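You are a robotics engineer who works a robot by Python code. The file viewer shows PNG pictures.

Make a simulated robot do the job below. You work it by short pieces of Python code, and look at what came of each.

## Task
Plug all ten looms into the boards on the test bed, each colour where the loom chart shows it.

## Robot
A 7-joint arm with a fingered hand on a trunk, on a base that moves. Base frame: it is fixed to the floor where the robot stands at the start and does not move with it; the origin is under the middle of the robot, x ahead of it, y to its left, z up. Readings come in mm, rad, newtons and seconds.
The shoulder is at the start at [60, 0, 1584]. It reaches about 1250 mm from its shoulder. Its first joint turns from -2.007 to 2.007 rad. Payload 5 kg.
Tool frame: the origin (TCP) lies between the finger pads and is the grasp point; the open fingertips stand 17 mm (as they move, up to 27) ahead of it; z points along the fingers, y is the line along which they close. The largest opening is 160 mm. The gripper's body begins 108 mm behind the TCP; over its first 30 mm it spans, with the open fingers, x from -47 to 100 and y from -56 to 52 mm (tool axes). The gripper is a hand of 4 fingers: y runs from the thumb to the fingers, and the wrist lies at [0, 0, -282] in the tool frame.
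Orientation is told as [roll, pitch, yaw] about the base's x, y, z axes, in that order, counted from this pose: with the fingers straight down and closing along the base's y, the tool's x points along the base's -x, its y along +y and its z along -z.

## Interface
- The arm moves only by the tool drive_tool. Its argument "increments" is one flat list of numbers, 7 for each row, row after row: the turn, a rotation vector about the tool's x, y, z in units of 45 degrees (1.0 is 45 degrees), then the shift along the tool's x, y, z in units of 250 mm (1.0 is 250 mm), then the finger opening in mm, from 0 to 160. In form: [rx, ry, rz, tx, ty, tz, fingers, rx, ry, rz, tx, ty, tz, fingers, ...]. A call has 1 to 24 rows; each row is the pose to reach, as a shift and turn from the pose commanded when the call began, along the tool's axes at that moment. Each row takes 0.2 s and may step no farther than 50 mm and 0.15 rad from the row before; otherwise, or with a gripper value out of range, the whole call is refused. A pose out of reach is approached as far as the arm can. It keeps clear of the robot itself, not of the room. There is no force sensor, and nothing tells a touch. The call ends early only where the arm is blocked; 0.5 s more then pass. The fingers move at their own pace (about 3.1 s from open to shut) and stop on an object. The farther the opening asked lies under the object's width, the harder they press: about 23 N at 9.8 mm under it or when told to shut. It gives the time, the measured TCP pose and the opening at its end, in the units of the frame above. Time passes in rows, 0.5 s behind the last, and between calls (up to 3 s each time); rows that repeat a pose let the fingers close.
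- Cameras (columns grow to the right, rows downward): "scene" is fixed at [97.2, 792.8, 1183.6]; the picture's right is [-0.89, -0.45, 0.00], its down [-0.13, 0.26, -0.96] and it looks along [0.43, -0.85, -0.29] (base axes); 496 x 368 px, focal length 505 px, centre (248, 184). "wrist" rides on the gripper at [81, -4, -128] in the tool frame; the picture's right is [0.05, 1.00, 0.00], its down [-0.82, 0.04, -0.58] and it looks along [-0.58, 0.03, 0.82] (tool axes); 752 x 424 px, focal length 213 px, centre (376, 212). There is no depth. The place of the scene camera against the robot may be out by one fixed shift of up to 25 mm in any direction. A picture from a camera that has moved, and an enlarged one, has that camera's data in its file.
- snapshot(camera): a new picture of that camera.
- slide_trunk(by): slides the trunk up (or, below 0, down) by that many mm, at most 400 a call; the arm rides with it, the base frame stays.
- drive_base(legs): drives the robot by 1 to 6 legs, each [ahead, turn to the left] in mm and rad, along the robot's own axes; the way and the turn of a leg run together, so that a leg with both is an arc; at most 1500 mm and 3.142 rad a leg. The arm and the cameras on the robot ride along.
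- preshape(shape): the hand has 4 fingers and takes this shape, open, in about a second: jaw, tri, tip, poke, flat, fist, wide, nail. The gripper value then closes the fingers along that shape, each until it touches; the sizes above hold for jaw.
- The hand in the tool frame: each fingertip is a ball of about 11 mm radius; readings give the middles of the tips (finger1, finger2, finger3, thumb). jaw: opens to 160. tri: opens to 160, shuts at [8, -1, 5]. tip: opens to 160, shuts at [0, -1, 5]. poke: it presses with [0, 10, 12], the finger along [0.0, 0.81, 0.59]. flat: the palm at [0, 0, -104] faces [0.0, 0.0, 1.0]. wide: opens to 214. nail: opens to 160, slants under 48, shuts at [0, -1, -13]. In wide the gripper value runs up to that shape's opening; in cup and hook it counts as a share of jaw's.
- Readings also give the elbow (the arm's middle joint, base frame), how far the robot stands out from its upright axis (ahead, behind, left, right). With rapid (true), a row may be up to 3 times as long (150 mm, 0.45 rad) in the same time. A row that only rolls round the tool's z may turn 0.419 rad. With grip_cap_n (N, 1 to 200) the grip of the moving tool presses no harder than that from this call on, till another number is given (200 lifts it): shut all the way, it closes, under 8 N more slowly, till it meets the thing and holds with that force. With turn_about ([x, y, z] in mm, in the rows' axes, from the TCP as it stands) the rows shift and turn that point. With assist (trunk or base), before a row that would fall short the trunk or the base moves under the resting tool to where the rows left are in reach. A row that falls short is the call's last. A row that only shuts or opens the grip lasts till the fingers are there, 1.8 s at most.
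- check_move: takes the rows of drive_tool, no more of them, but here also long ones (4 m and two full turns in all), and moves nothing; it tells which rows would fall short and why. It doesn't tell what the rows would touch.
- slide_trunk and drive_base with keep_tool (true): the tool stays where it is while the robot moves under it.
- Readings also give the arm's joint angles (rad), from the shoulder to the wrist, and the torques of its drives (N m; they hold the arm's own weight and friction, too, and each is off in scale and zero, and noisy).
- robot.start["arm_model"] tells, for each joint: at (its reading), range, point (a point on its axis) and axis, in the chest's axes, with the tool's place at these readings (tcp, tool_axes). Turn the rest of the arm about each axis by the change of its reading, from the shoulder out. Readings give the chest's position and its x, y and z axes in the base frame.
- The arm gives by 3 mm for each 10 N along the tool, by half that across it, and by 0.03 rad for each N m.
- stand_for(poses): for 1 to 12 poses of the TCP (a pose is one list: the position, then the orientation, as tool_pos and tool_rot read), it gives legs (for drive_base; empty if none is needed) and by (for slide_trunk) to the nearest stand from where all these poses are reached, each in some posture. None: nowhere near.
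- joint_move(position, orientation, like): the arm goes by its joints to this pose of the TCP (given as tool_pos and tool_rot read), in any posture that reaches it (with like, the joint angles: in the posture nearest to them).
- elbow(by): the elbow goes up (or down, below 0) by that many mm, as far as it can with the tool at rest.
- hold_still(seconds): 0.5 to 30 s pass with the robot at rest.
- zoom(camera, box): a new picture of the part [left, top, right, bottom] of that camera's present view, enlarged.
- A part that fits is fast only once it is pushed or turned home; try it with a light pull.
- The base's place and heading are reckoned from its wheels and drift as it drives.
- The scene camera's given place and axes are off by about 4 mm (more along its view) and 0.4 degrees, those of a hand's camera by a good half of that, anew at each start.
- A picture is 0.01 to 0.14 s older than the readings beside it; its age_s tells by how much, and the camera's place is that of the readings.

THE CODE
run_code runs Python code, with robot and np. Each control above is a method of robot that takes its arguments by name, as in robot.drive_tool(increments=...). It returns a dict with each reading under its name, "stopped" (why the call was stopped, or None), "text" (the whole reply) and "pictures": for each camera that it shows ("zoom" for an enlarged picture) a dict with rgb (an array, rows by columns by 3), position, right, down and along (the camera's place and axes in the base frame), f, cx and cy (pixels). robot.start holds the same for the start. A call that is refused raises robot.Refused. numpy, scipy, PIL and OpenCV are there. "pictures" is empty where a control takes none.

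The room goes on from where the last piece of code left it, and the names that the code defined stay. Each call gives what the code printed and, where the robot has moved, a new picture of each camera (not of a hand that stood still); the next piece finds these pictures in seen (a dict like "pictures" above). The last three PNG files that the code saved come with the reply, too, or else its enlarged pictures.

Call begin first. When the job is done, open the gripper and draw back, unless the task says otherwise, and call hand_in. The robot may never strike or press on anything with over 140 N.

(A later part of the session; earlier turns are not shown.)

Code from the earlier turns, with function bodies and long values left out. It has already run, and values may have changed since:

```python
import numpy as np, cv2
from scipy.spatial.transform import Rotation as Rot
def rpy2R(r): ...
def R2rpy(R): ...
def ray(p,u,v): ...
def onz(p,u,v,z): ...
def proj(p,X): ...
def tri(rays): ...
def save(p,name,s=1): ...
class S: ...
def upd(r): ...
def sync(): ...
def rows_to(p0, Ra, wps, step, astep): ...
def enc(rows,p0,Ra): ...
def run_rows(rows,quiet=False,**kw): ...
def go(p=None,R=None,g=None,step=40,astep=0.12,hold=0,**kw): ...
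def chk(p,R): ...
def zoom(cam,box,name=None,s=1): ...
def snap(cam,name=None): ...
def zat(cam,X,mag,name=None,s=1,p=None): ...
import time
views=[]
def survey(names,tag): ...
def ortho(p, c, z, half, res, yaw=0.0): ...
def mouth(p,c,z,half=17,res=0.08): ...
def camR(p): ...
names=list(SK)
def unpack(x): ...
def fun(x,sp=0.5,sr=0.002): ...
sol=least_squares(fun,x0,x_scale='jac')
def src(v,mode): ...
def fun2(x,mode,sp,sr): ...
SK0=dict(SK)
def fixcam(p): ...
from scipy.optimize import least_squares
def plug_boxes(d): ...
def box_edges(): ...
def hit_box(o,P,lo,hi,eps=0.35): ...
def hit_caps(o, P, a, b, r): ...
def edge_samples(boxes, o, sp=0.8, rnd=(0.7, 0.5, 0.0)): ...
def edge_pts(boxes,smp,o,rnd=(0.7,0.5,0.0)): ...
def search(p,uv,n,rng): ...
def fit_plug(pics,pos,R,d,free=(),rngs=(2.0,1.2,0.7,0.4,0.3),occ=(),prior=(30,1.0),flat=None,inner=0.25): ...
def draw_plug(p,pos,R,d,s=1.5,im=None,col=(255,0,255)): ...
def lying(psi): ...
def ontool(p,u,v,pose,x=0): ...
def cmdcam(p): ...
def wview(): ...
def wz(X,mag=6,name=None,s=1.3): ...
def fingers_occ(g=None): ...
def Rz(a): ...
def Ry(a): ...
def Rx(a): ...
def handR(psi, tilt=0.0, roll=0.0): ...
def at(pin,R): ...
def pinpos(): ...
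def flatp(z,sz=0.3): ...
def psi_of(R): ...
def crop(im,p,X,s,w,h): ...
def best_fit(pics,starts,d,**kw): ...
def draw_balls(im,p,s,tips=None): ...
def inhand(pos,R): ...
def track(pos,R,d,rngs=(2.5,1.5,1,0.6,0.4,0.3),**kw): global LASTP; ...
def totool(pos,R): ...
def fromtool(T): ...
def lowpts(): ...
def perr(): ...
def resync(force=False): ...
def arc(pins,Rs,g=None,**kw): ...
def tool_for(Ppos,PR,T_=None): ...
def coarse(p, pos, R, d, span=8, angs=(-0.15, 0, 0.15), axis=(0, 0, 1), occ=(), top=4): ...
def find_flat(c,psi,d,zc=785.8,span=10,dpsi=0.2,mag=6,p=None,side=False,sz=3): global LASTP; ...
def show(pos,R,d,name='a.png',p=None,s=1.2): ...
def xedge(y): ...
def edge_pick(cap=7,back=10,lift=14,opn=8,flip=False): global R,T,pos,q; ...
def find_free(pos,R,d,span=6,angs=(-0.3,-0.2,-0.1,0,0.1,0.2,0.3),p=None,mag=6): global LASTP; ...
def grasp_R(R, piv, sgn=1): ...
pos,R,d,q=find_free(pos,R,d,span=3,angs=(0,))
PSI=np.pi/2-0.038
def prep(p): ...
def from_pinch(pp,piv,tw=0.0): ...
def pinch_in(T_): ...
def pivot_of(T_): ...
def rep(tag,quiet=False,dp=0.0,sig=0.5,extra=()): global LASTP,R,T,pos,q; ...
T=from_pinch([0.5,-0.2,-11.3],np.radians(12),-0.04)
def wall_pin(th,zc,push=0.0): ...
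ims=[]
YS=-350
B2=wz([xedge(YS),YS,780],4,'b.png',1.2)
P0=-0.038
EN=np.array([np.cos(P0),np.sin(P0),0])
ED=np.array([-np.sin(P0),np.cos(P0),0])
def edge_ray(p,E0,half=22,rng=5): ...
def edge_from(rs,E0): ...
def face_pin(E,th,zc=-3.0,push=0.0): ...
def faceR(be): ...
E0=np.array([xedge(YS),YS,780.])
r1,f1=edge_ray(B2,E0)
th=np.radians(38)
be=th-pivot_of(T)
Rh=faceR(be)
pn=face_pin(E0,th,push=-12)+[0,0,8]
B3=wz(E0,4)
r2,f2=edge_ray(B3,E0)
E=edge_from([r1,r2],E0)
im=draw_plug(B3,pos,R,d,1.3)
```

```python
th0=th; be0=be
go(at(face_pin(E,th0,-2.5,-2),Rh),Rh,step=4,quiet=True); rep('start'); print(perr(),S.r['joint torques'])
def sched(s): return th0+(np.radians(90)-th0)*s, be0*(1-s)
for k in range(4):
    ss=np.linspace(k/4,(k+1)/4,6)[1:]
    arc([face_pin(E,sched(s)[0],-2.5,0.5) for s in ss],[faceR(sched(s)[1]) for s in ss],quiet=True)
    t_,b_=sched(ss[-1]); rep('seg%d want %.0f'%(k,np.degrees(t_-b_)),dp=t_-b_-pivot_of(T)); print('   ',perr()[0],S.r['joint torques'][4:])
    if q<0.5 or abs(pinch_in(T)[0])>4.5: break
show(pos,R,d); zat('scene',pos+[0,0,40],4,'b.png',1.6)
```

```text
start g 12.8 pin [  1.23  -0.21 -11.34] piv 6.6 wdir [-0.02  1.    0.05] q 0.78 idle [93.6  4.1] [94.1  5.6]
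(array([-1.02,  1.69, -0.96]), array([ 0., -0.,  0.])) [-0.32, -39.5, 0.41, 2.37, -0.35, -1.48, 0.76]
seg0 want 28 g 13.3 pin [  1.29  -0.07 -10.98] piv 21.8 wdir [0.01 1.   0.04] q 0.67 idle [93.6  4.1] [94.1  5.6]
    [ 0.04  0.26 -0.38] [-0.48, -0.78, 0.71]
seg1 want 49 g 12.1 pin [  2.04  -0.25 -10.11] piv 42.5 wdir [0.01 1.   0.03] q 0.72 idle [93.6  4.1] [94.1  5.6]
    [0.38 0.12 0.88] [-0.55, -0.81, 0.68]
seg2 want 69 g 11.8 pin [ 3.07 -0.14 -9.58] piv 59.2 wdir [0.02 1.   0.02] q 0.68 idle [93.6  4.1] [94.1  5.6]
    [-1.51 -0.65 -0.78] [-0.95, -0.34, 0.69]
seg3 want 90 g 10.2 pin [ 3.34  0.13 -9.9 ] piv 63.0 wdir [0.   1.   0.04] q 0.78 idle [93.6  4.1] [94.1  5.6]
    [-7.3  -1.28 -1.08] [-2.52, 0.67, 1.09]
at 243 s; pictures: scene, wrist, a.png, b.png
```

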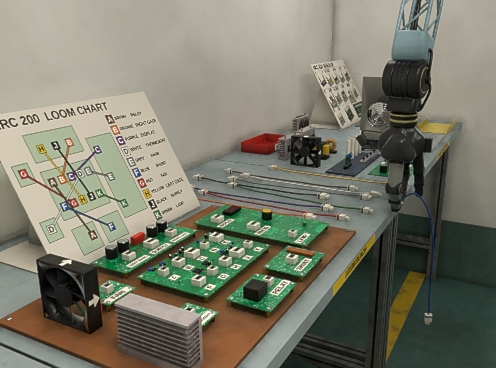

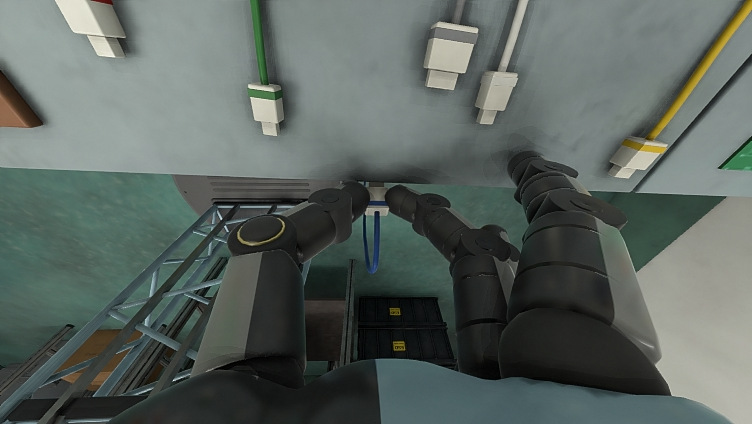

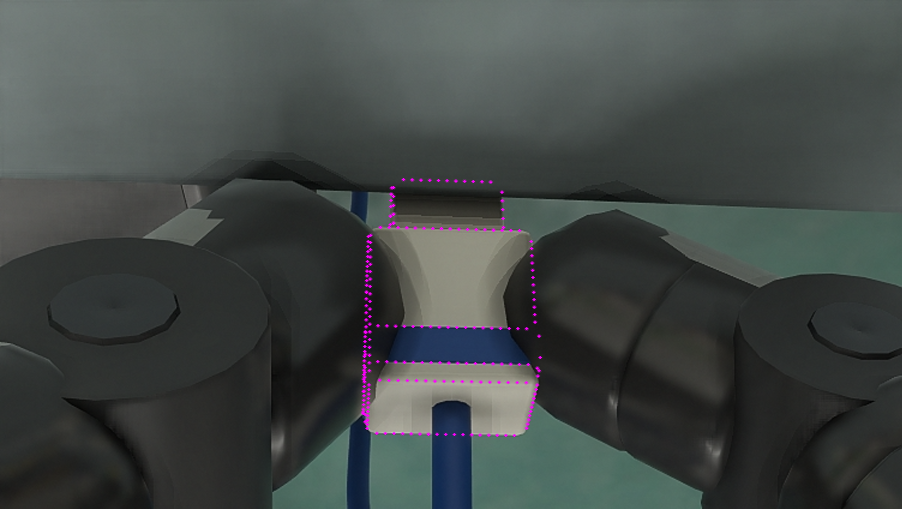

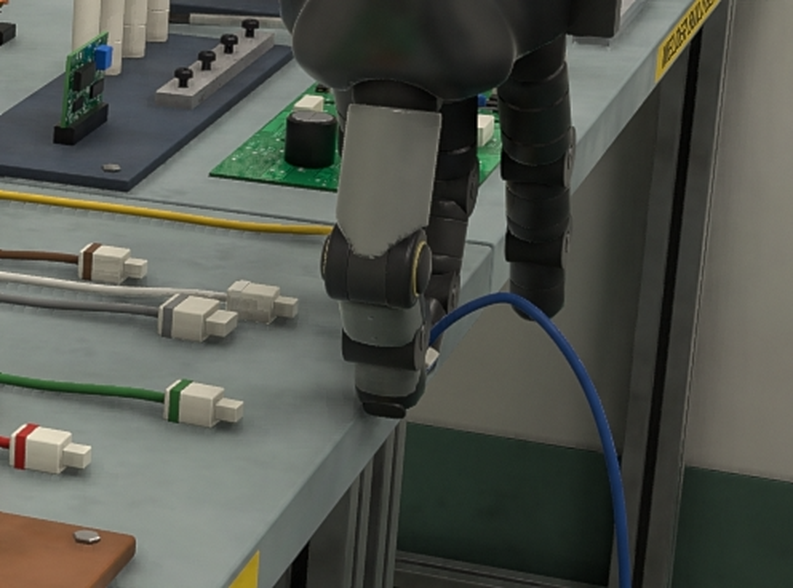

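```python
go(S.cp-EN*14,step=5); resync(); rep('free')
th=np.radians(47); be0=th-pivot_of(T); be1=th-np.radians(95)
Rh=handR(P0,-be0,0); pn=face_pin(E,th,-1.8,-5)
print(chk(at(pn,handR(P0,-be1,0)),handR(P0,-be1,0)))
go(at(pn,Rh),Rh,step=4,astep=0.06,hold=1); rep('set')
B4=wz(E,5); r3,f3=edge_ray(B4,E); print(f3,edge_from([r2,r3],E),E)
```

```text
t 243.8 pos [ 278.2 -349.1  797.1] err [ 1.59  0.19 -0.68] rpy [0.026, 0.008, 3.098] g 10.3
free g 10.3 pin [  3.65  -0.12 -10.17] piv 57.0 wdir [0.01 1.   0.04] q 0.93 idle [93.6  4.1] [94.1  5.6]
every row is in reach
fingertips at the last pose, as now bent (base frame): [[289.0, -443.0, 812.0], [274.0, -363.0, 789.0], [250.0, -441.0, 767.0], [273.0, -331.0, 790.0]]
t 246.3 pos [ 272.1 -349.7  795.5] err [-0.13 -0.43  0.88] rpy [-0.004, 0.178, 3.102] g 10.3
set g 10.3 pin [  3.65  -0.21 -10.15] piv 56.8 wdir [-0.    1.    0.05] q 0.94 idle [93.6  4.1] [94.1  5.6]
0.7833333333333333 [ 290.77 -349.97  778.35] [ 289.93 -349.94  777.7 ]
at 247 s; pictures: scene, wrist, 364_zoom.png, 367_zoom.png, 368_zoom.png
```

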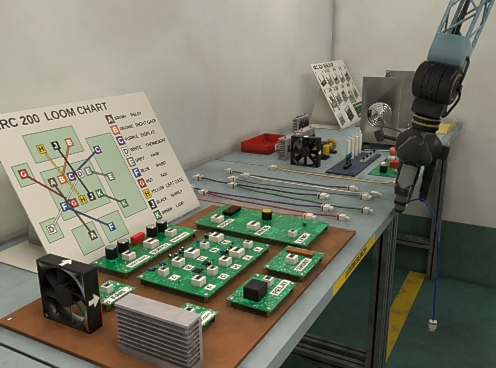

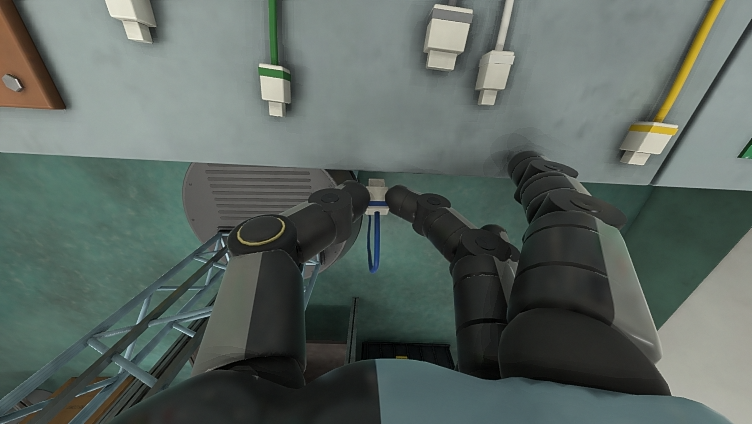

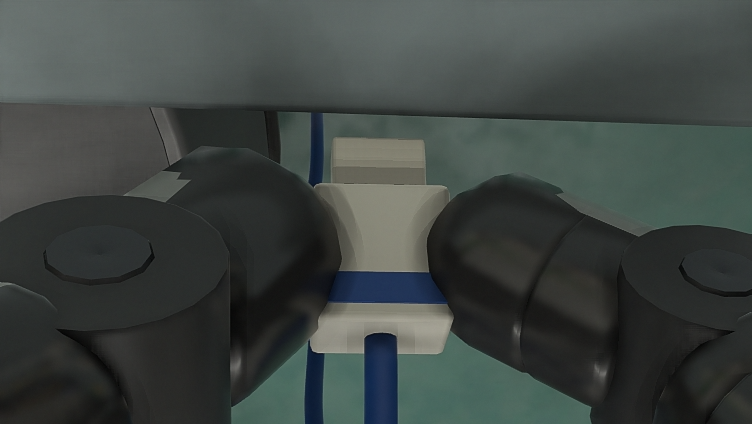

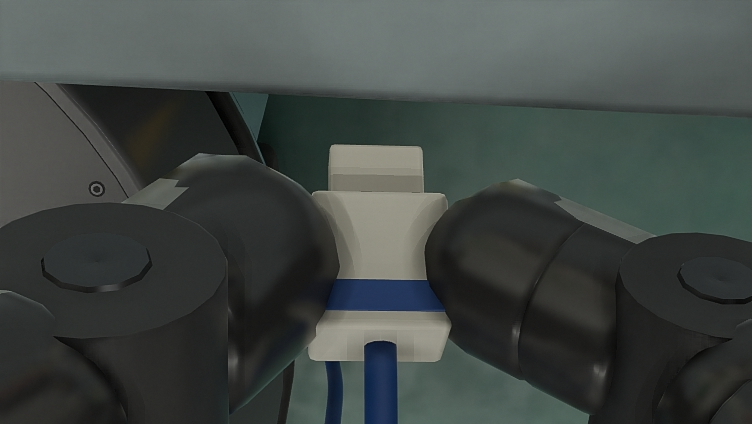

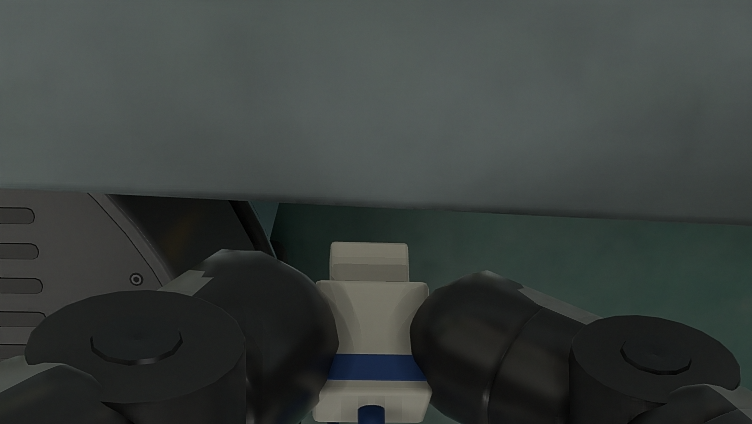

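```python
E=np.array([290.5,-349.97,778.2])
be0=th-pivot_of(T); be1=th-np.radians(97)
go(at(face_pin(E,th,-1.5,0.3),Rh),Rh,step=2,quiet=True)
for k in range(3):
    ss=np.linspace(k/3,(k+1)/3,5)[1:]
    arc([face_pin(E,th,-1.5,0.5) for s in ss],[handR(P0,-(be0+(be1-be0)*s),0) for s in ss],quiet=True)
    want=th-(be0+(be1-be0)*ss[-1]); rep('seg%d want %.0f'%(k,np.degrees(want)),dp=want-pivot_of(T)-0.08); print('   ',perr()[0],S.r['joint torques'][4:])
    if q<0.5 or abs(pinch_in(T)[0])>5.2 or np.linalg.norm(perr()[0])>4: break
go(g=0,hold=2,grip_cap_n=16,quiet=True)
go(S.cp-EN*10+[0,0,10],step=4,quiet=True); rep('free',dp=-0.05)
show(pos,R,d); print(S.r['joint angles'])
```

```text
seg0 want 70 g 10.8 pin [ 3.83 -0.12 -9.74] piv 67.8 wdir [-0.02  1.    0.05] q 0.90 idle [93.6  4.1] [94.1  5.6]
    [-0.21  0.06  0.32] [-1.19, -0.19, 0.68]
seg1 want 84 g 11.4 pin [ 3.85 -0.23 -8.73] piv 81.5 wdir [-0.02  1.    0.04] q 0.87 idle [93.6  4.1] [94.1  5.6]
    [ 1.29 -0.06 -0.62] [-1.18, -1.95, 0.66]
seg2 want 97 g 11.0 pin [ 4.46 -0.24 -8.16] piv 86.2 wdir [ 0.    1.   -0.02] q 0.43 idle [93.6  4.1] [94.1  5.6]
    [ 0.94  0.34 -0.29] [-1.16, -1.86, 0.62]
free g 9.7 pin [ 5.13 -0.31 -7.49] piv 89.1 wdir [ 0.06  0.99 -0.09] q 0.68 idle [94.3  4.1] [95.5  4. ]
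[1.667, 1.847, 0.047, 1.674, -1.304, -0.873, 1.068]
at 261 s; pictures: scene, wrist, a.png
```

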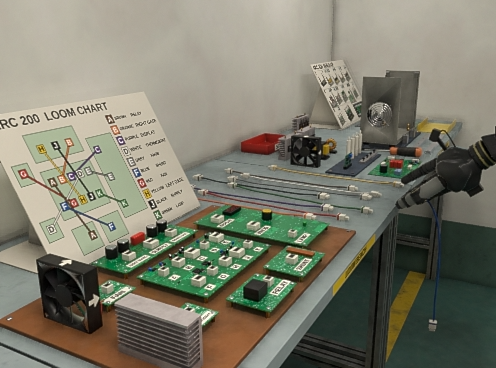

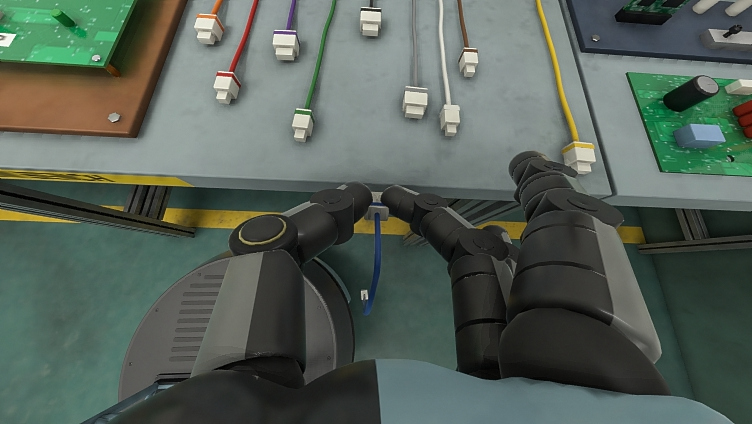

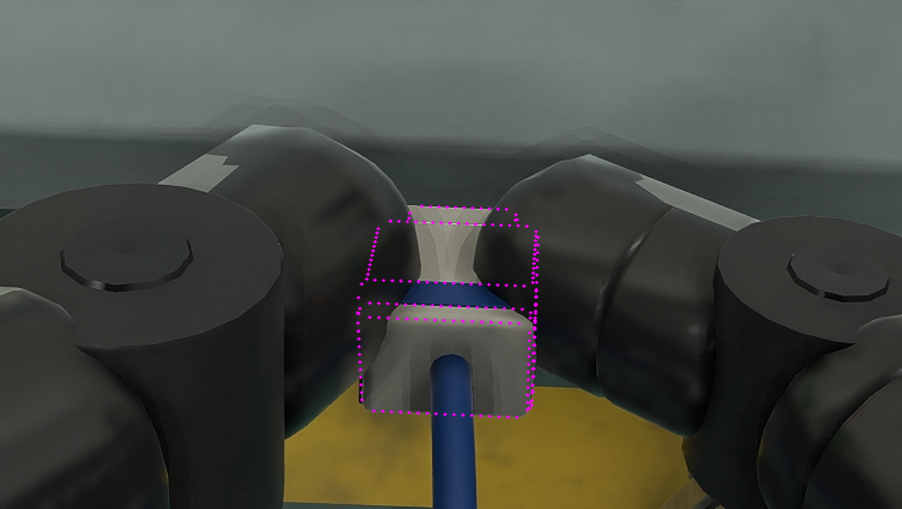

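```python
go(at([330,-345,1000],S.cR),step=25,grip_cap_n=10,quiet=True)
go(at([400,-345,1130],S.cR),step=25,quiet=True)
go(at([500,-345,1135],S.cR),step=20,quiet=True); rep('over bench')
im1=crop(draw_plug(LASTP,pos,R,d,1.5),LASTP,pos,1.5,500,500)
Rh=handR(P0,0,0)
go(at([520,-345,1110],Rh),Rh,step=10,astep=0.08,hold=3); rep('upright')
im2=crop(draw_plug(LASTP,pos,R,d,1.5),LASTP,pos,1.5,500,500)
save(np.hstack([im1,im2]),'a.png')
zat('scene',pinpos()+[-40,0,-130],2,'b.png',1.6)
```

```text
over bench g 9.0 pin [ 4.95 -0.55 -7.63] piv 88.3 wdir [ 0.03  1.   -0.03] q 0.68 idle [94.5  3.8] [94.1  4.5]
t 272.0 pos [ 521.1 -346.7 1115.8] err [ 1.1 -1.7  0.8] rpy [-0.001, 0.004, 3.096] g 9.0
upright g 9.0 pin [ 4.96 -0.22 -7.54] piv 88.4 wdir [-0.02  1.    0.04] q 0.79 idle [94.5  3.8] [94.1  4.5]
at 273 s; pictures: scene, wrist, a.png, b.png
```

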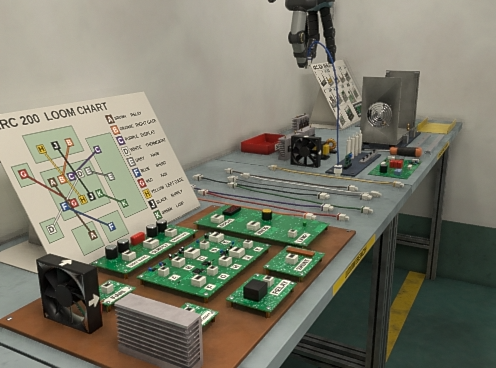

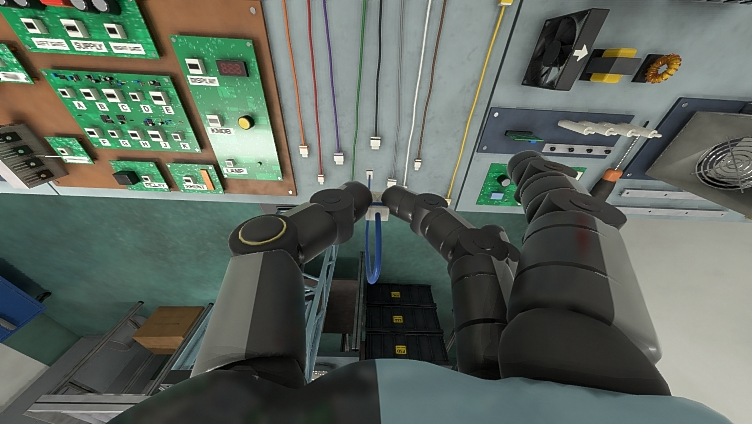

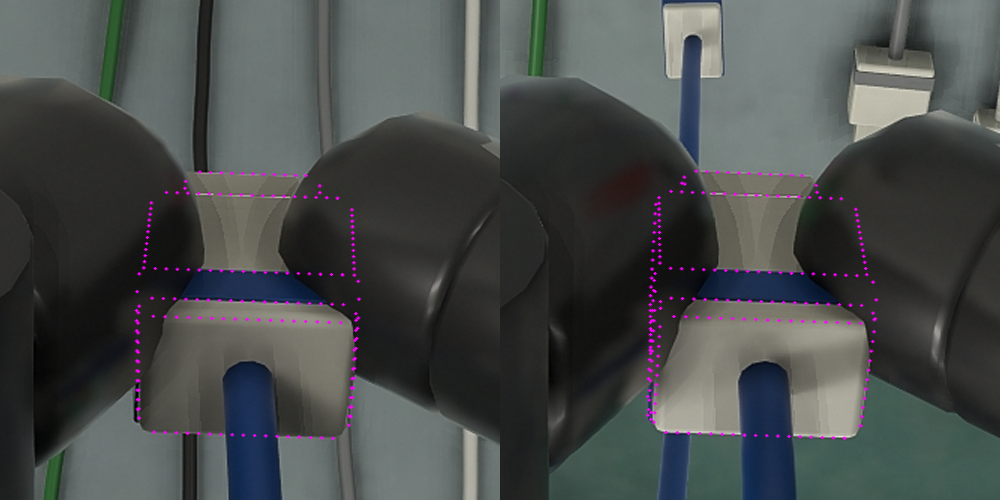

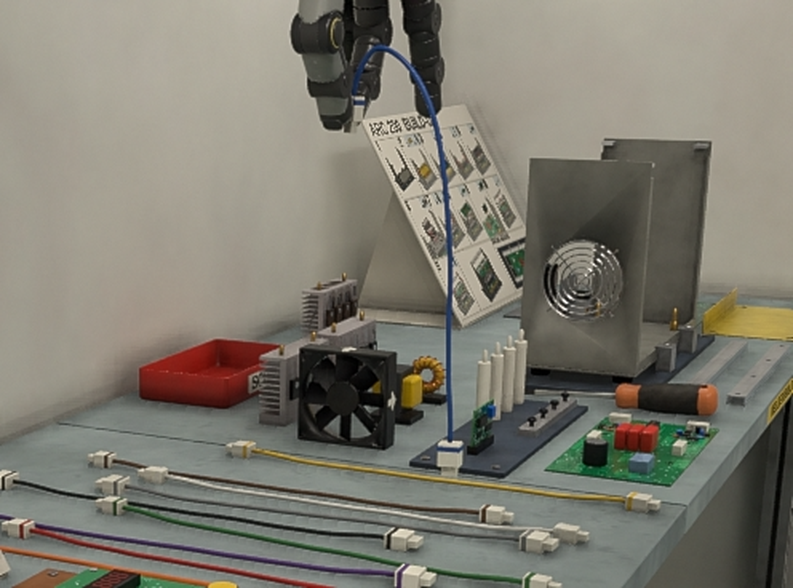

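```python
sB=least_squares(fun2,sol.x,args=('cmd',0.5,0.002),x_scale='jac'); dr_,dt_,fs_,P_,V_=unpack(sB.x)
def bacam(vi,p):
    pos_,Rc=src(views[vi],'cmd'); Rv=Rot.from_rotvec(V_[vi,3:]).as_matrix()
    q=dict(p); q.pop('fl',None); q['position']=pos_+Rc@dt_+V_[vi,:3]; q['right'],q['down'],q['along']=(Rv@Rc@Rot.from_rotvec(dr_).as_matrix()).T; return q
SK={k:q_.copy() for k,q_ in zip(names,P_)}
for k in SK: print(k,SK[k],end='; ')
TIL=[(vi,bacam(vi,p),ins) for vi,v in enumerate(views) for p,ins in v['tiles']]
def hp(im,res):
    g=im.astype(np.float32).mean(-1); g=np.log(g+12); return cv2.GaussianBlur(g,(0,0),0.25/res)-cv2.GaussianBlur(g,(0,0),1.5/res)
for k in ['G','KNOB','SUPPLY']:
    t=[p for vi,p,ins in TIL if k in ins]
    sc=[]
    for dz in np.arange(8,14.1,0.5):
        a=hp(ortho(t[0],SK[k]+[-18,0,0],SK[k][2]-dz,(8,14),0.15)[0],0.15); b=hp(ortho(t[2],SK[k]+[-18,0,0],SK[k][2]-dz,(8,14),0.15)[0],0.15)
        sc.append(np.corrcoef(a.ravel(),b.ravel())[0,1])
    print('\n',k,np.arange(8,14.1,0.5)[np.argmax(sc)],np.round(sc,2))
# scene camera
ps0=snap('scene'); sob=[]
for k in SK:
    g_=SK0[k].copy(); g_[2]=819.5
    p=zat('scene',g_,6,p=ps0); b,im=mouth(p,g_,819.5,half=16)
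    if b is not None and b[0]<7: sob.append((k,p,proj(p,b[1])))
def fs_(x):
    Rr=Rot.from_rotvec(x[3:]).as_matrix(); out=[]
    for k,p,uv in sob:
        dd=(Rr@camR(p)).T@(SK[k]-p['position']-x[:3]); out+=list((np.array([p['cx'],p['cy']])+p['f']*dd[:2]/dd[2]-uv)/0.3)
    return np.r_[out,x[:3]/20,x[3:]/0.01]
ss=least_squares(fs_,np.zeros(6),x_scale=[1,1,1,.001,.001,.001],loss='soft_l1'); SCX=ss.x
print(len(sob),[k for k,_,_ in sob],SCX[:3],SCX[3:]*1000,'res px',(ss.fun[:-6]*0.3).round(1))
save(np.zeros((8,8,3)),'a.png')
```

```text
K [477.68  46.93 811.53]; J [479.21  86.89 811.58]; H [480.74 126.86 811.58]; G [482.26 166.84 811.57]; F [483.8  206.81 811.65]; E [545.63  44.33 811.75]; D [547.16  84.3  811.83]; C [548.68 124.27 811.91]; B [550.19 164.23 811.94]; A [551.73 204.21 811.92]; LAMP [423.48 -36.06 811.18]; KNOB [508.41 -39.3  811.54]; DISPLAY [593.33 -42.54 812.03]; SHUNT [382.52  70.59 811.16]; RELAY [385.96 160.52 811.22]; THERMO [446.08 293.31 811.49]; RGATE [637.27  60.85 812.3 ]; SUPPLY [639.6  120.79 812.32]; LGATE [641.9  180.74 812.31]; FAN [595.95 287.57 812.13]; 
 G 11.0 [0.02 0.11 0.27 0.46 0.67 0.87 0.98 0.96 0.82 0.61 0.4  0.21 0.06]

 KNOB 11.0 [0.11 0.21 0.34 0.48 0.65 0.81 0.89 0.86 0.74 0.57 0.39 0.22 0.07]

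 SUPPLY 11.0 [0.19 0.24 0.29 0.38 0.56 0.78 0.97 0.96 0.75 0.5  0.31 0.2  0.16]
19 ['K', 'J', 'H', 'G', 'F', 'E', 'D', 'C', 'B', 'A', 'LAMP', 'KNOB', 'DISPLAY', 'SHUNT', 'RELAY', 'RGATE', 'SUPPLY', 'LGATE', 'FAN'] [-2.46 13.62 -8.33] [ -1.2  -12.36  -7.27] res px [ 0.  -0.1  0.1  0.  -0.   0.   0.   0.   0.   0.1  0.  -0.1 -0.1  0.1 -0.   0.1 -0.  -0.  -0.   0.  -0.   0.1 -0.   0.1 -0.1  0.   0.1 -0.  -0.  -0.2  0.2
 -0.2  0.2 -0.1 -0.   0.  -0.   0. ]
at 273 s; pictures: a.png
```

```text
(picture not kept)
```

```python
open('/workdir/runs/start0/h11.py','w').write('''
BH=11.15; RES=0.2; RH=40
def sccam(p):
    q=dict(p); q['position']=p['position']+SCX[:3]; q['right'],q['down'],q['along']=(Rot.from_rotvec(SCX[3:]).as_matrix()@camR(p)).T; return q
def sview():
    return sccam(dict(SC0))
def sz(X,mag=6,name=None,s=1.5):
    u,v=proj(sview(),X);w=248/mag;h=184/mag
    u=min(max(u,w),496-w);v=min(max(v,h),368-h)
    return sccam(zoom('scene',[u-w,v-h,u+w,v+h],name,s))
def hp(im,res=RES):
    g=im.astype(np.float32).mean(-1); g=np.log(g+12); return np.clip(cv2.GaussianBlur(g,(0,0),0.3/res)-cv2.GaussianBlur(g,(0,0),1.5/res),-0.25,0.25)
def ortho_v(p,c,z,half,res=RES):
    im,X=ortho(p,c,z,half,res); uv=proj(p,X); H,W=p['rgb'].shape[:2]
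    ok=(uv[...,0]>1)&(uv[...,0]<W-1)&(uv[...,1]>1)&(uv[...,1]<H-1)&((X-p['position'])@p['along']>0)
    return im,cv2.erode(ok.astype(np.uint8),np.ones((21,21),np.uint8))>0
def make_ref(k):
    st=[]
    for vi,p,ins in TIL:
        im,ok=ortho_v(p,SK[k],SK[k][2]-BH,RH)
        if ok.mean()<0.1: continue
        h=hp(im); h[~ok]=np.nan; st.append(h)
    st=np.array(st); n=np.isfinite(st).sum(0)
    import warnings
    with warnings.catch_warnings():
        warnings.simplefilter('ignore'); m=np.nanmedian(st,0); dv=np.nanmedian(np.abs(st-m),0)
    m=np.nan_to_num(m); dv=cv2.GaussianBlur(np.nan_to_num(dv).astype(np.float32),(0,0),4); am=cv2.GaussianBlur(np.abs(m).astype(np.float32),(0,0),4)
    ok=(n>=2)&(dv<0.35*am+0.002)
    X=ortho(TIL[0][1],SK[k],0,RH,RES)[1]
    for j in SK: ok&=~((np.abs(X[...,0]-SK[j][0])<11)&(np.abs(X[...,1]-SK[j][1])<14))
    return (m*ok).astype(np.float32)
def register(p,k,span=9):
    im,ok=ortho_v(p,SK[k],SK[k][2]-BH,RH+span); h=hp(im)*ok
    c=cv2.matchTemplate(h.astype(np.float32),REF[k],cv2.TM_CCORR)
    nr=cv2.matchTemplate(ok.astype(np.float32),REF[k]**2,cv2.TM_CCORR); nh=cv2.matchTemplate((h**2).astype(np.float32),(REF[k]!=0).astype(np.float32),cv2.TM_CCORR)
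    c=c/np.sqrt(np.maximum(nr*nh,1e-6))
    i,j=np.unravel_index(c[1:-1,1:-1].argmax(),(c.shape[0]-2,c.shape[1]-2)); i+=1;j+=1
    sub=lambda a,b,c_:0.5*(a-c_)/(a-2*b+c_)
    di=i+sub(c[i-1,j],c[i,j],c[i+1,j])-(c.shape[0]-1)/2; dj=j+sub(c[i,j-1],c[i,j],c[i,j+1])-(c.shape[1]-1)/2
    off=np.array([-di*RES,-dj*RES,0])      # where the bed appears, in the picture's frame, against the map
    q=dict(p); q['position']=p['position']-off
    return q,off,float(c[i,j])
def upright(yaw):
    # nose down, width axis at heading yaw from base y
    y=np.array([-np.sin(yaw),np.cos(yaw),0]);z=np.array([0,0,-1.]);return np.stack([np.cross(y,z),y,z],1)
def yaw_of(R): return (np.arctan2(-R[0,1],R[1,1])+np.pi/2)%np.pi-np.pi/2
SZ=dict(A='s',B='m',C='l',D='s',E='l',F='m',G='s',H='m',J='l',K='s',RELAY='s',RGATE='m',DISPLAY='l',THERMO='s',KNOB='l',SHUNT='m',FAN='s',LGATE='m',SUPPLY='l',LAMP='s')
''')
exec(open('/workdir/runs/start0/h11.py').read())
SC0={k:v for k,v in ps0.items() if k!='fl'}
REF={k:make_ref(k) for k in SK}
for k in ['F','G','SHUNT','THERMO','FAN','LAMP']:
    print(k,(REF[k]!=0).mean(),[ (register(p,k)[1][:2].round(2).tolist(),round(register(p,k)[2],2)) for vi,p,ins in TIL if k in ins][:3])
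pw=cmdcam(snap('wrist')); X,res=tri([ray(pw,370,176),ray(sview(),339,169)]); print(X,res,S.cR.T@(X-pinpos()))
rep('chk')
save(np.hstack([np.clip(128+REF[k]*500,0,255) for k in ['F','SHUNT','THERMO']]),'a.png')
```

```text
F 0.6266 [([0.01, -0.01], 0.99), ([0.0, -0.0], 0.94), ([-0.03, -0.0], 0.94)]
G 0.6922375 [([-0.0, -0.02], 0.97), ([0.01, -0.0], 0.95), ([0.01, -0.01], 0.89)]
SHUNT 0.5815375 [([-0.05, 0.0], 0.86), ([0.01, -0.03], 0.95), ([0.01, 0.05], 0.96)]
THERMO 0.35959375 [([0.01, 0.01], 0.97), ([-0.01, -0.01], 0.99), ([-0.03, -0.0], 0.97)]
FAN 0.53789375 [([0.01, 0.03], 0.98), ([-0.02, -0.01], 0.46), ([-0.05, -0.02], 0.92)]
LAMP 0.50956875 [([0.01, 0.0], 0.98), ([-0.0, 0.01], 0.99), ([0.0, -0.02], 0.99)]
[ 421.76 -334.51  861.77] [2.084072245223752, 2.084072245223742] [-98.57  -6.75 248.23]
chk g 9.0 pin [ 4.96 -0.19 -7.55] piv 88.4 wdir [-0.03  1.    0.05] q 0.76 idle [94.5  3.8] [94.1  4.5]
at 273 s; pictures: a.png
```

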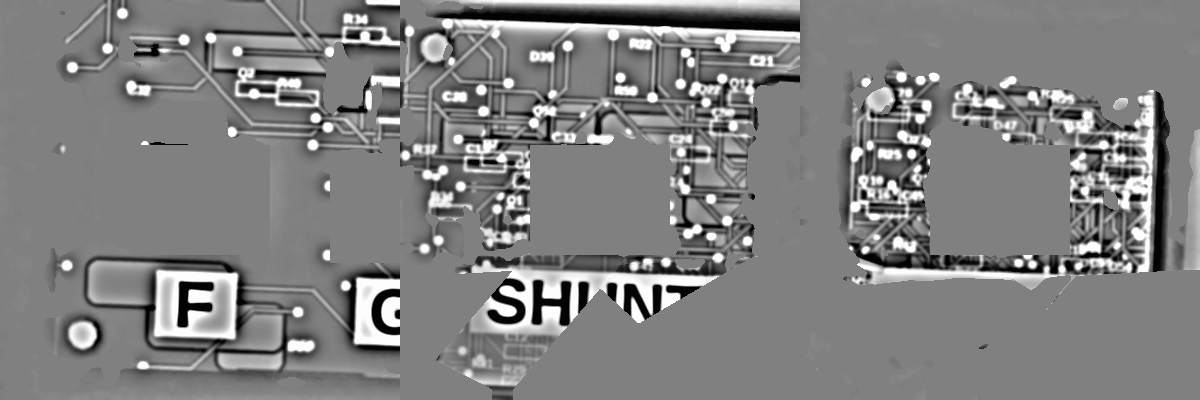

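```python
HANG=np.array([-98.6,-6.8,248.2])
pp=np.array([500,-280,1135.])
go(at(pp,S.cR),step=12,quiet=True)
for ps in np.radians([85,175,268]):
    Rh=handR(ps,0,0); r=go(at(pp,Rh),Rh,astep=0.1,quiet=True); print(r['joint angles'],r['stopped'])
tgt=SK['F']+[0,0,50]-Rh@HANG; print(tgt)
go(at([tgt[0],tgt[1],1135],Rh),Rh,step=15,quiet=True); print(S.r['joint angles'])
go(at(tgt,Rh),Rh,step=8,hold=12); rep('above F')
X=pinpos()+S.cR@HANG
pw,off,cc=register(wz(X+[0,0,-20],6),'F'); ps_=sz(X+[0,0,-15],6); print(off,cc)
save(np.hstack([pw['rgb'][28:396,150:602],ps_['rgb']]),'a.png',1.4)
```

```text
[0.735, 0.922, 0.183, 2.107, -0.864, 0.185, 0.328] None
[0.972, 0.991, 0.457, 2.107, -1.335, 0.384, -0.874] None
[1.11, 1.059, 0.618, 2.105, -1.452, 0.532, -2.442] None
[ 473.56  108.5  1109.85]
[0.543, 1.213, 0.841, 2.321, -1.81, 0.801, -1.361]
t 297.4 pos [ 473.   107.3 1115.4] err [-0.56 -1.2   0.55] rpy [0.0, -0.001, 1.529] g 8.8
above F g 8.8 pin [ 4.92 -0.17 -7.59] piv 87.3 wdir [-0.03  1.    0.06] q 0.80 idle [94.5  3.8] [94.1  4.5]
[-2.4  -0.04  0.  ] 0.9131309390068054
at 297 s; pictures: scene, wrist, a.png
```

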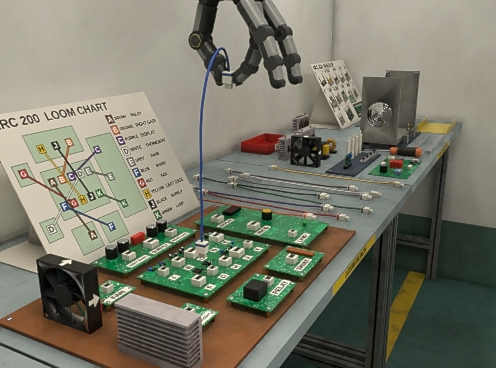

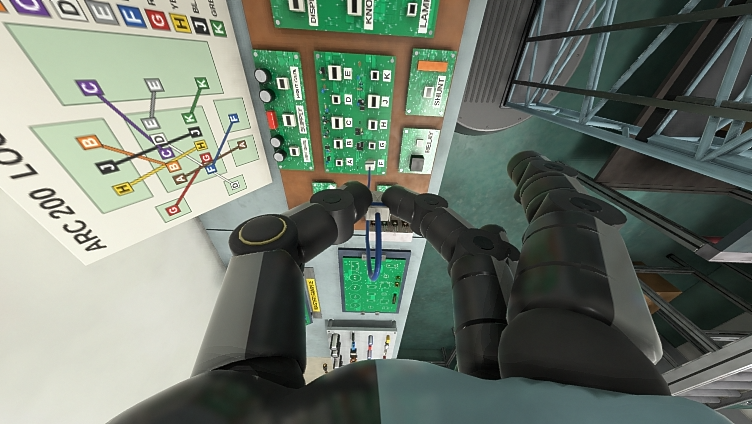

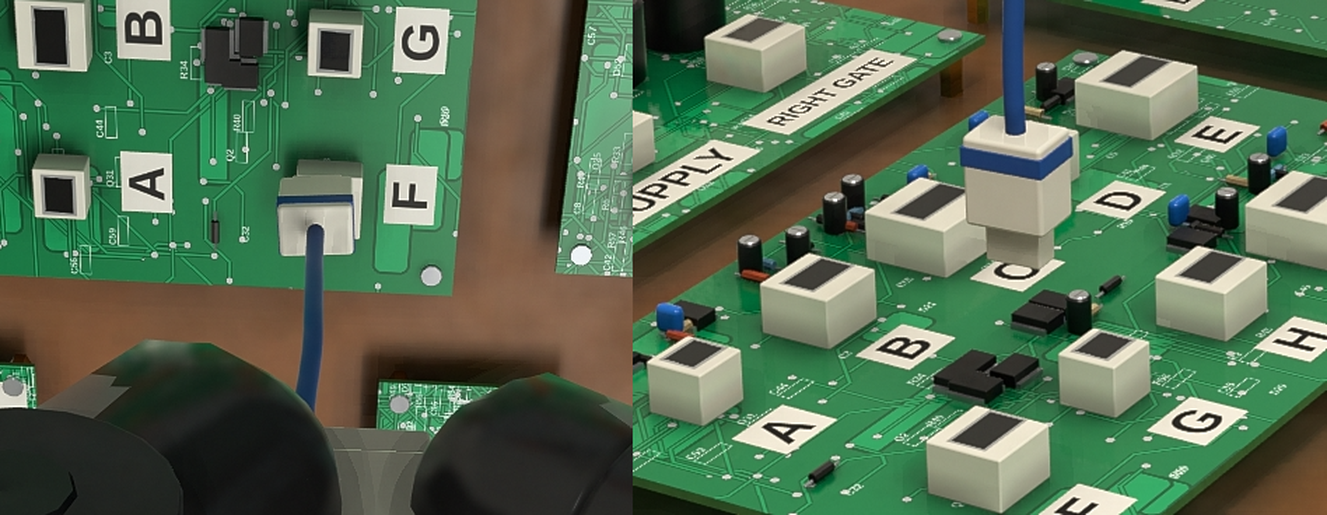

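```python
open('/workdir/runs/start0/h12.py','w').write('''
def score_pose(pics,pos,R,d,occ=()):
    tot=0;n=0;boxes=plug_boxes(d)
    for p in pics:
        o=R.T@(p['position']-pos); smp=[s for s in edge_samples(boxes,o,1.2) if s[3]]; P,T_=edge_pts(boxes,smp,o)
        vis=np.ones(len(P),bool)
        for bi,(lo,hi) in enumerate(boxes):
            own=np.array([s[0]==bi for s in smp]); vis&=own|~hit_box(o,P,lo,hi,0.6)
        Pw=pos+P[vis]@R.T; uv=proj(p,Pw); t=proj(p,Pw+0.1*T_[vis]@R.T)-uv; t/=np.linalg.norm(t,axis=1)[:,None]
        off,wt=search(p,uv,np.stack([-t[:,1],t[:,0]],1),3); tot+=(wt*(np.abs(off)<1.3)).sum(); n+=len(wt)
    return tot/n
def find_up(pics,c,d,yaws,span=12,tiltsig=0.15,occ=()):
    cand=[]
    for y in yaws:
        R_=upright(y); rs=[];s=0
        for p in pics:
            b=coarse(p,np.array(c,float),R_,d,span,(0,),occ=occ)[0]; s+=b[0]; rs.append(ray(p,*proj(p,b[1])))
        X,res=tri(rs) if len(rs)>1 else (b[1],[0])
        cand.append((s-0.3*max(res),X,R_))
    cand.sort(key=lambda x:-x[0])
    return best_fit(pics,[x[1:] for x in cand[:3]],d,occ=occ,rngs=(1.8,1.2,0.8,0.5,0.4),flat=lambda p_,R_:R_[:2,2]/tiltsig)
def two_views(X,k):
    pw,off,cc=register(wz(X+[0,0,-3],6),k); return [pw,sz(X+[0,0,-3],6)],off,cc
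def show2(pics,pos,R,d,name='a.png',s=2.0,w=420,h=420):
    save(np.hstack([crop(draw_plug(p,pos,R,d,s),p,pos,s,w,h) for p in pics]),name)
def hang_rep(k,yaws=None,span=10,quiet=False):
    global hp_,hR,hq,HANG,HY,PICS,OFF
    X=pinpos()+S.cR@HANG-OFF; PICS,off,cc=two_views(X,k)
    if cc>0.4: OFF=off
    X=pinpos()+S.cR@HANG-OFF; hy=np.arctan2(S.cR[1,0],S.cR[0,0])
    ys=np.radians(np.arange(0,180,12)) if yaws=='all' else hy+HY+np.radians([-12,0,12] if yaws is None else yaws)
    hp_,hR,d_,hq=find_up(PICS,X,d,ys,span,occ=[(a-OFF,b-OFF,r) for a,b,r in fingers_occ()])
    tip=hp_+8*hR[:,2]; e=tip-SK[k]; ey=(yaw_of(hR)-P0+np.pi/2)%np.pi-np.pi/2
    if hq>0.45: HANG=S.cR.T@(hp_+OFF-pinpos()); HY=(yaw_of(hR)-hy+np.pi/2)%np.pi-np.pi/2
    if not quiet: print('t',S.r['time'],'tip-socket',e,'yaw err %.1f'%np.degrees(ey),'twist %.1f'%np.degrees(HY),'tilt',np.degrees(hR[:2,2]),'q %.2f'%hq,'reg',OFF[:2],round(cc,2))
    return e,ey
''')
exec(open('/workdir/runs/start0/h12.py').read())
OFF=off; HY=0
t0=time.time(); e,ey=hang_rep('F','all'); print(time.time()-t0)
upd(robot.hold_still(seconds=5)); e,ey=hang_rep('F')
show2(PICS,hp_,hR,d)
```

```text
t 297.4 tip-socket [-8.6  -0.83 36.16] yaw err -88.5 twist 0.0 tilt [-1.51 -2.84] q 0.37 reg [-2.39 -0.04] 0.91
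4.947262763977051
t 302.4 tip-socket [-8.61 -0.9  36.16] yaw err -88.5 twist 0.0 tilt [-1.51 -2.98] q 0.38 reg [-2.39 -0.06] 0.91
at 302 s; pictures: scene, wrist, a.png
```

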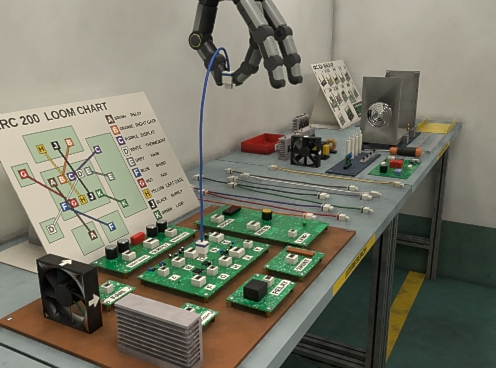

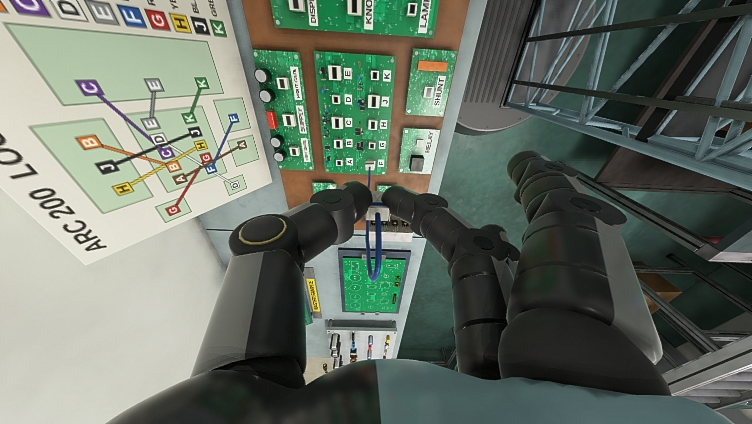

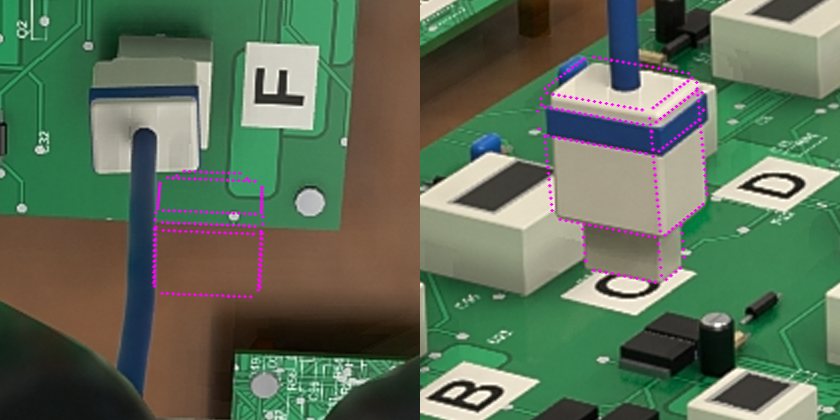

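```python
e,ey=hang_rep('F',span=24); e,ey=hang_rep('F',span=6); print(HANG)
show2(PICS,hp_,hR,d)
```

```text
t 302.4 tip-socket [  1.96 -17.    27.12] yaw err -85.1 twist 4.8 tilt [ 0.18 -0.72] q 0.68 reg [-2.39 -0.06] 0.91
t 302.4 tip-socket [  1.95 -17.    27.12] yaw err -85.4 twist 4.4 tilt [ 0.14 -0.74] q 0.69 reg [-2.4  -0.07] 0.91
[-81.64  -6.92 263.08]
at 302 s; pictures: a.png
```

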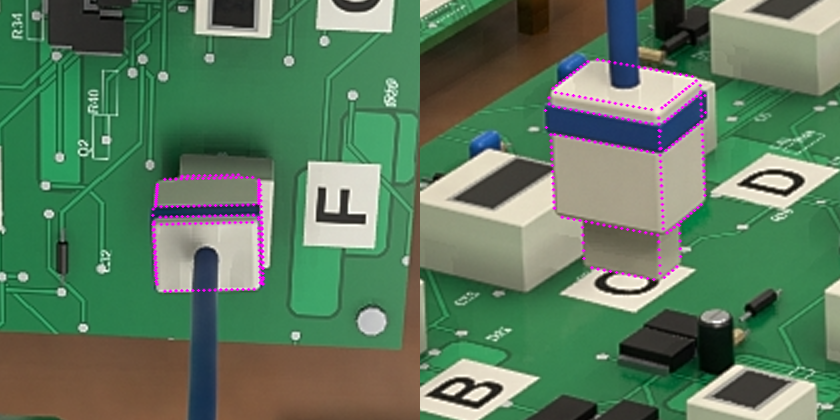

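```python
def swing(dyaw,dpos=(0,0,0),astep=0.06,wait=2.5):
    X=pinpos()+S.cR@HANG; n=int(max(1,np.ceil(abs(dyaw)/astep),np.ceil(np.linalg.norm(dpos)/6))); Ra=S.cR.copy(); pins=[];Rs=[]
    for i in range(1,n+1):
        s=i/n; s=s*s*(3-2*s) if n>3 else s
        R_=Rz(dyaw*s)@Ra; pins.append(X+np.array(dpos)*s-R_@HANG); Rs.append(R_)
    arc(pins,Rs,quiet=True)
    if wait: upd(robot.hold_still(seconds=wait))
swing(np.radians(-45),(-2,17,0)); e,ey=hang_rep('F',yaws=[-30,-15,0,15,30,45])
swing(np.radians(-45)); e,ey=hang_rep('F',yaws=[-30,-15,0,15,30,45])
print(S.r['joint angles']); show2(PICS,hp_,hR,d)
```

```text
t 308.4 tip-socket [ 1.71 -2.02 26.48] yaw err -84.7 twist 50.1 tilt [ 0.15 -1.04] q 0.73 reg [-2.25  1.32] 0.87
t 314.2 tip-socket [ 1.57 -1.83 26.6 ] yaw err -84.4 twist -84.6 tilt [ 0.33 -1.03] q 0.68 reg [-5.44 -0.07] 0.82
[0.476, 1.576, 1.063, 2.356, -1.958, 1.225, 0.414]
at 314 s; pictures: scene, wrist, a.png
```

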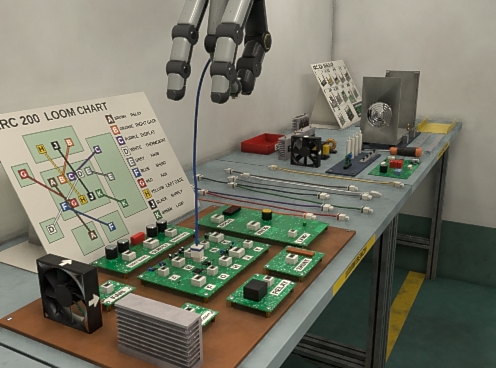

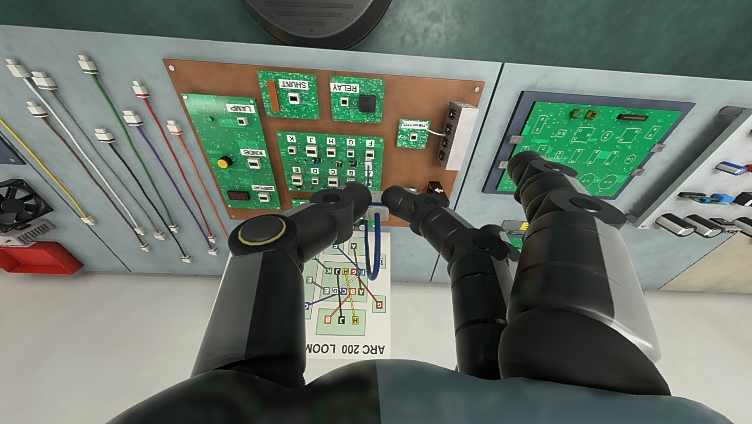

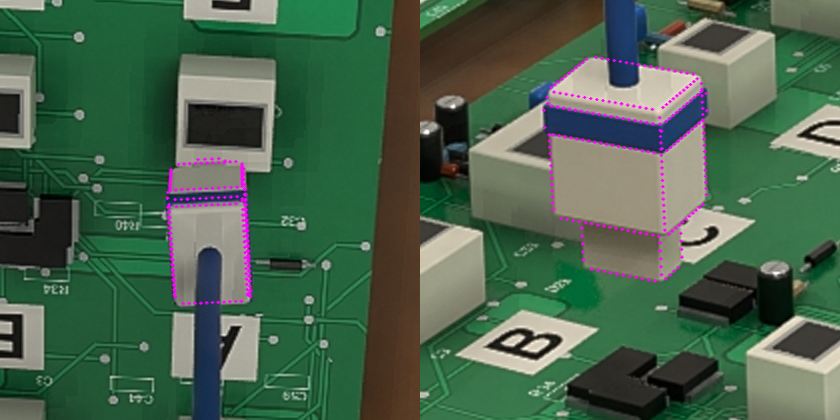

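```python
ims=[]
for k in ['G','F','J']:
    t=[p for vi,p,ins in TIL if k in ins][0]
    im,X=ortho(t,SK[k],SK[k][2],15,0.1,yaw=P0); im=im.copy()
    for s_ in range(-14,15,2):
        cv2.line(im,(150+s_*10,0),(150+s_*10,6 if s_%10 else 14),(255,0,255),1); cv2.line(im,(0,150+s_*10),(6 if s_%10 else 14,150+s_*10),(255,0,255),1)
    g_=im.astype(float).min(-1)
    print(k,'col',[ (round((150-i)/10,1)) for i in np.where(np.abs(np.diff((g_[:,150]>140).astype(int)))>0)[0]],'row',[ (round((150-i)/10,1)) for i in np.where(np.abs(np.diff((g_[150]>140).astype(int)))>0)[0]])
    ims.append(im)
save(np.hstack(ims),'a.png',1.3)
```

```text
G col [np.float64(6.4), np.float64(4.3), np.float64(4.1), np.float64(3.8), np.float64(-3.6), np.float64(-3.9), np.float64(-4.1), np.float64(-6.6)] row [np.float64(6.5), np.float64(5.3), np.float64(5.2), np.float64(4.9), np.float64(-4.6), np.float64(-4.9), np.float64(-5.1), np.float64(-6.4)]
F col [np.float64(8.2), np.float64(4.2), np.float64(4.1), np.float64(3.9), np.float64(-3.7), np.float64(-3.9), np.float64(-4.0), np.float64(-8.9)] row [np.float64(8.1), np.float64(6.7), np.float64(-6.4), np.float64(-6.8), np.float64(-6.9), np.float64(-8.2)]
J col [np.float64(9.9), np.float64(4.3), np.float64(3.9), np.float64(3.8), np.float64(-4.2), np.float64(-10.1)] row [np.float64(10.2), np.float64(9.0), np.float64(-8.8), np.float64(-9.8)]
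at 314 s; pictures: a.png
```

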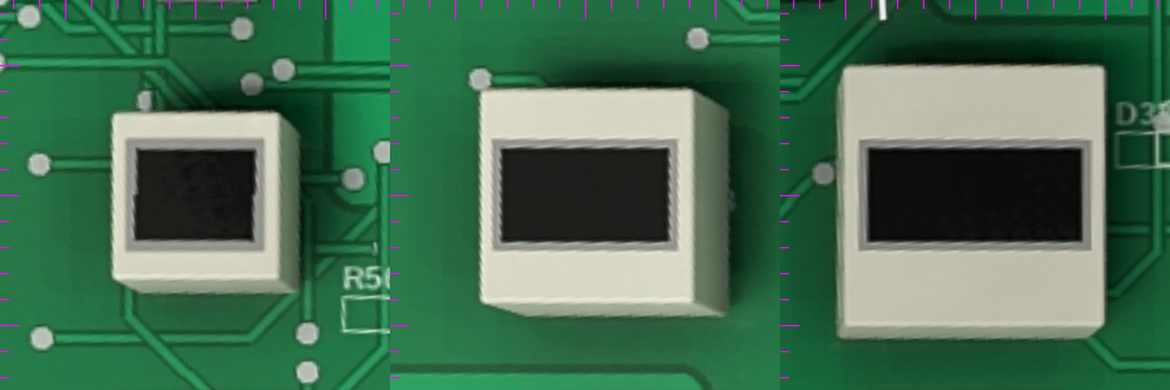

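```python
def loc(v): return Rz(P0)@np.array(v,float)
def crane_to(k,e,tgt,speed=6,wait=1.5):
    dv=loc(tgt)-e; n=int(max(1,np.ceil(np.linalg.norm(dv)/speed)))
    go(S.cp+dv,step=np.linalg.norm(dv)/n+1e-3,quiet=True)
    if wait: upd(robot.hold_still(seconds=wait))
    return loc(tgt)
e=crane_to('F',e,[-10.5,20,15],4,0.5); e=crane_to('F',e,[-10.5,20,-6],4,2); e,ey=hang_rep('F',span=6)
e=crane_to('F',e,[-10.5,14,-6],1.5,0.5); e=crane_to('F',e,[-10.5,4,-6],0.6,2); e,ey=hang_rep('F','all',span=10)
show2(PICS,hp_,hR,d)
```

```text
t 320.7 tip-socket [-6.44 20.37 -6.54] yaw err -82.9 twist -83.1 tilt [ 0.64 -0.92] q 0.69 reg [-5.07  0.11] 0.84
t 328.3 tip-socket [ -4.89   0.17 -16.93] yaw err -0.3 twist -83.1 tilt [-8.36  0.02] q 0.29 reg [-4.32  0.1 ] 0.81
at 328 s; pictures: scene, wrist, a.png
```

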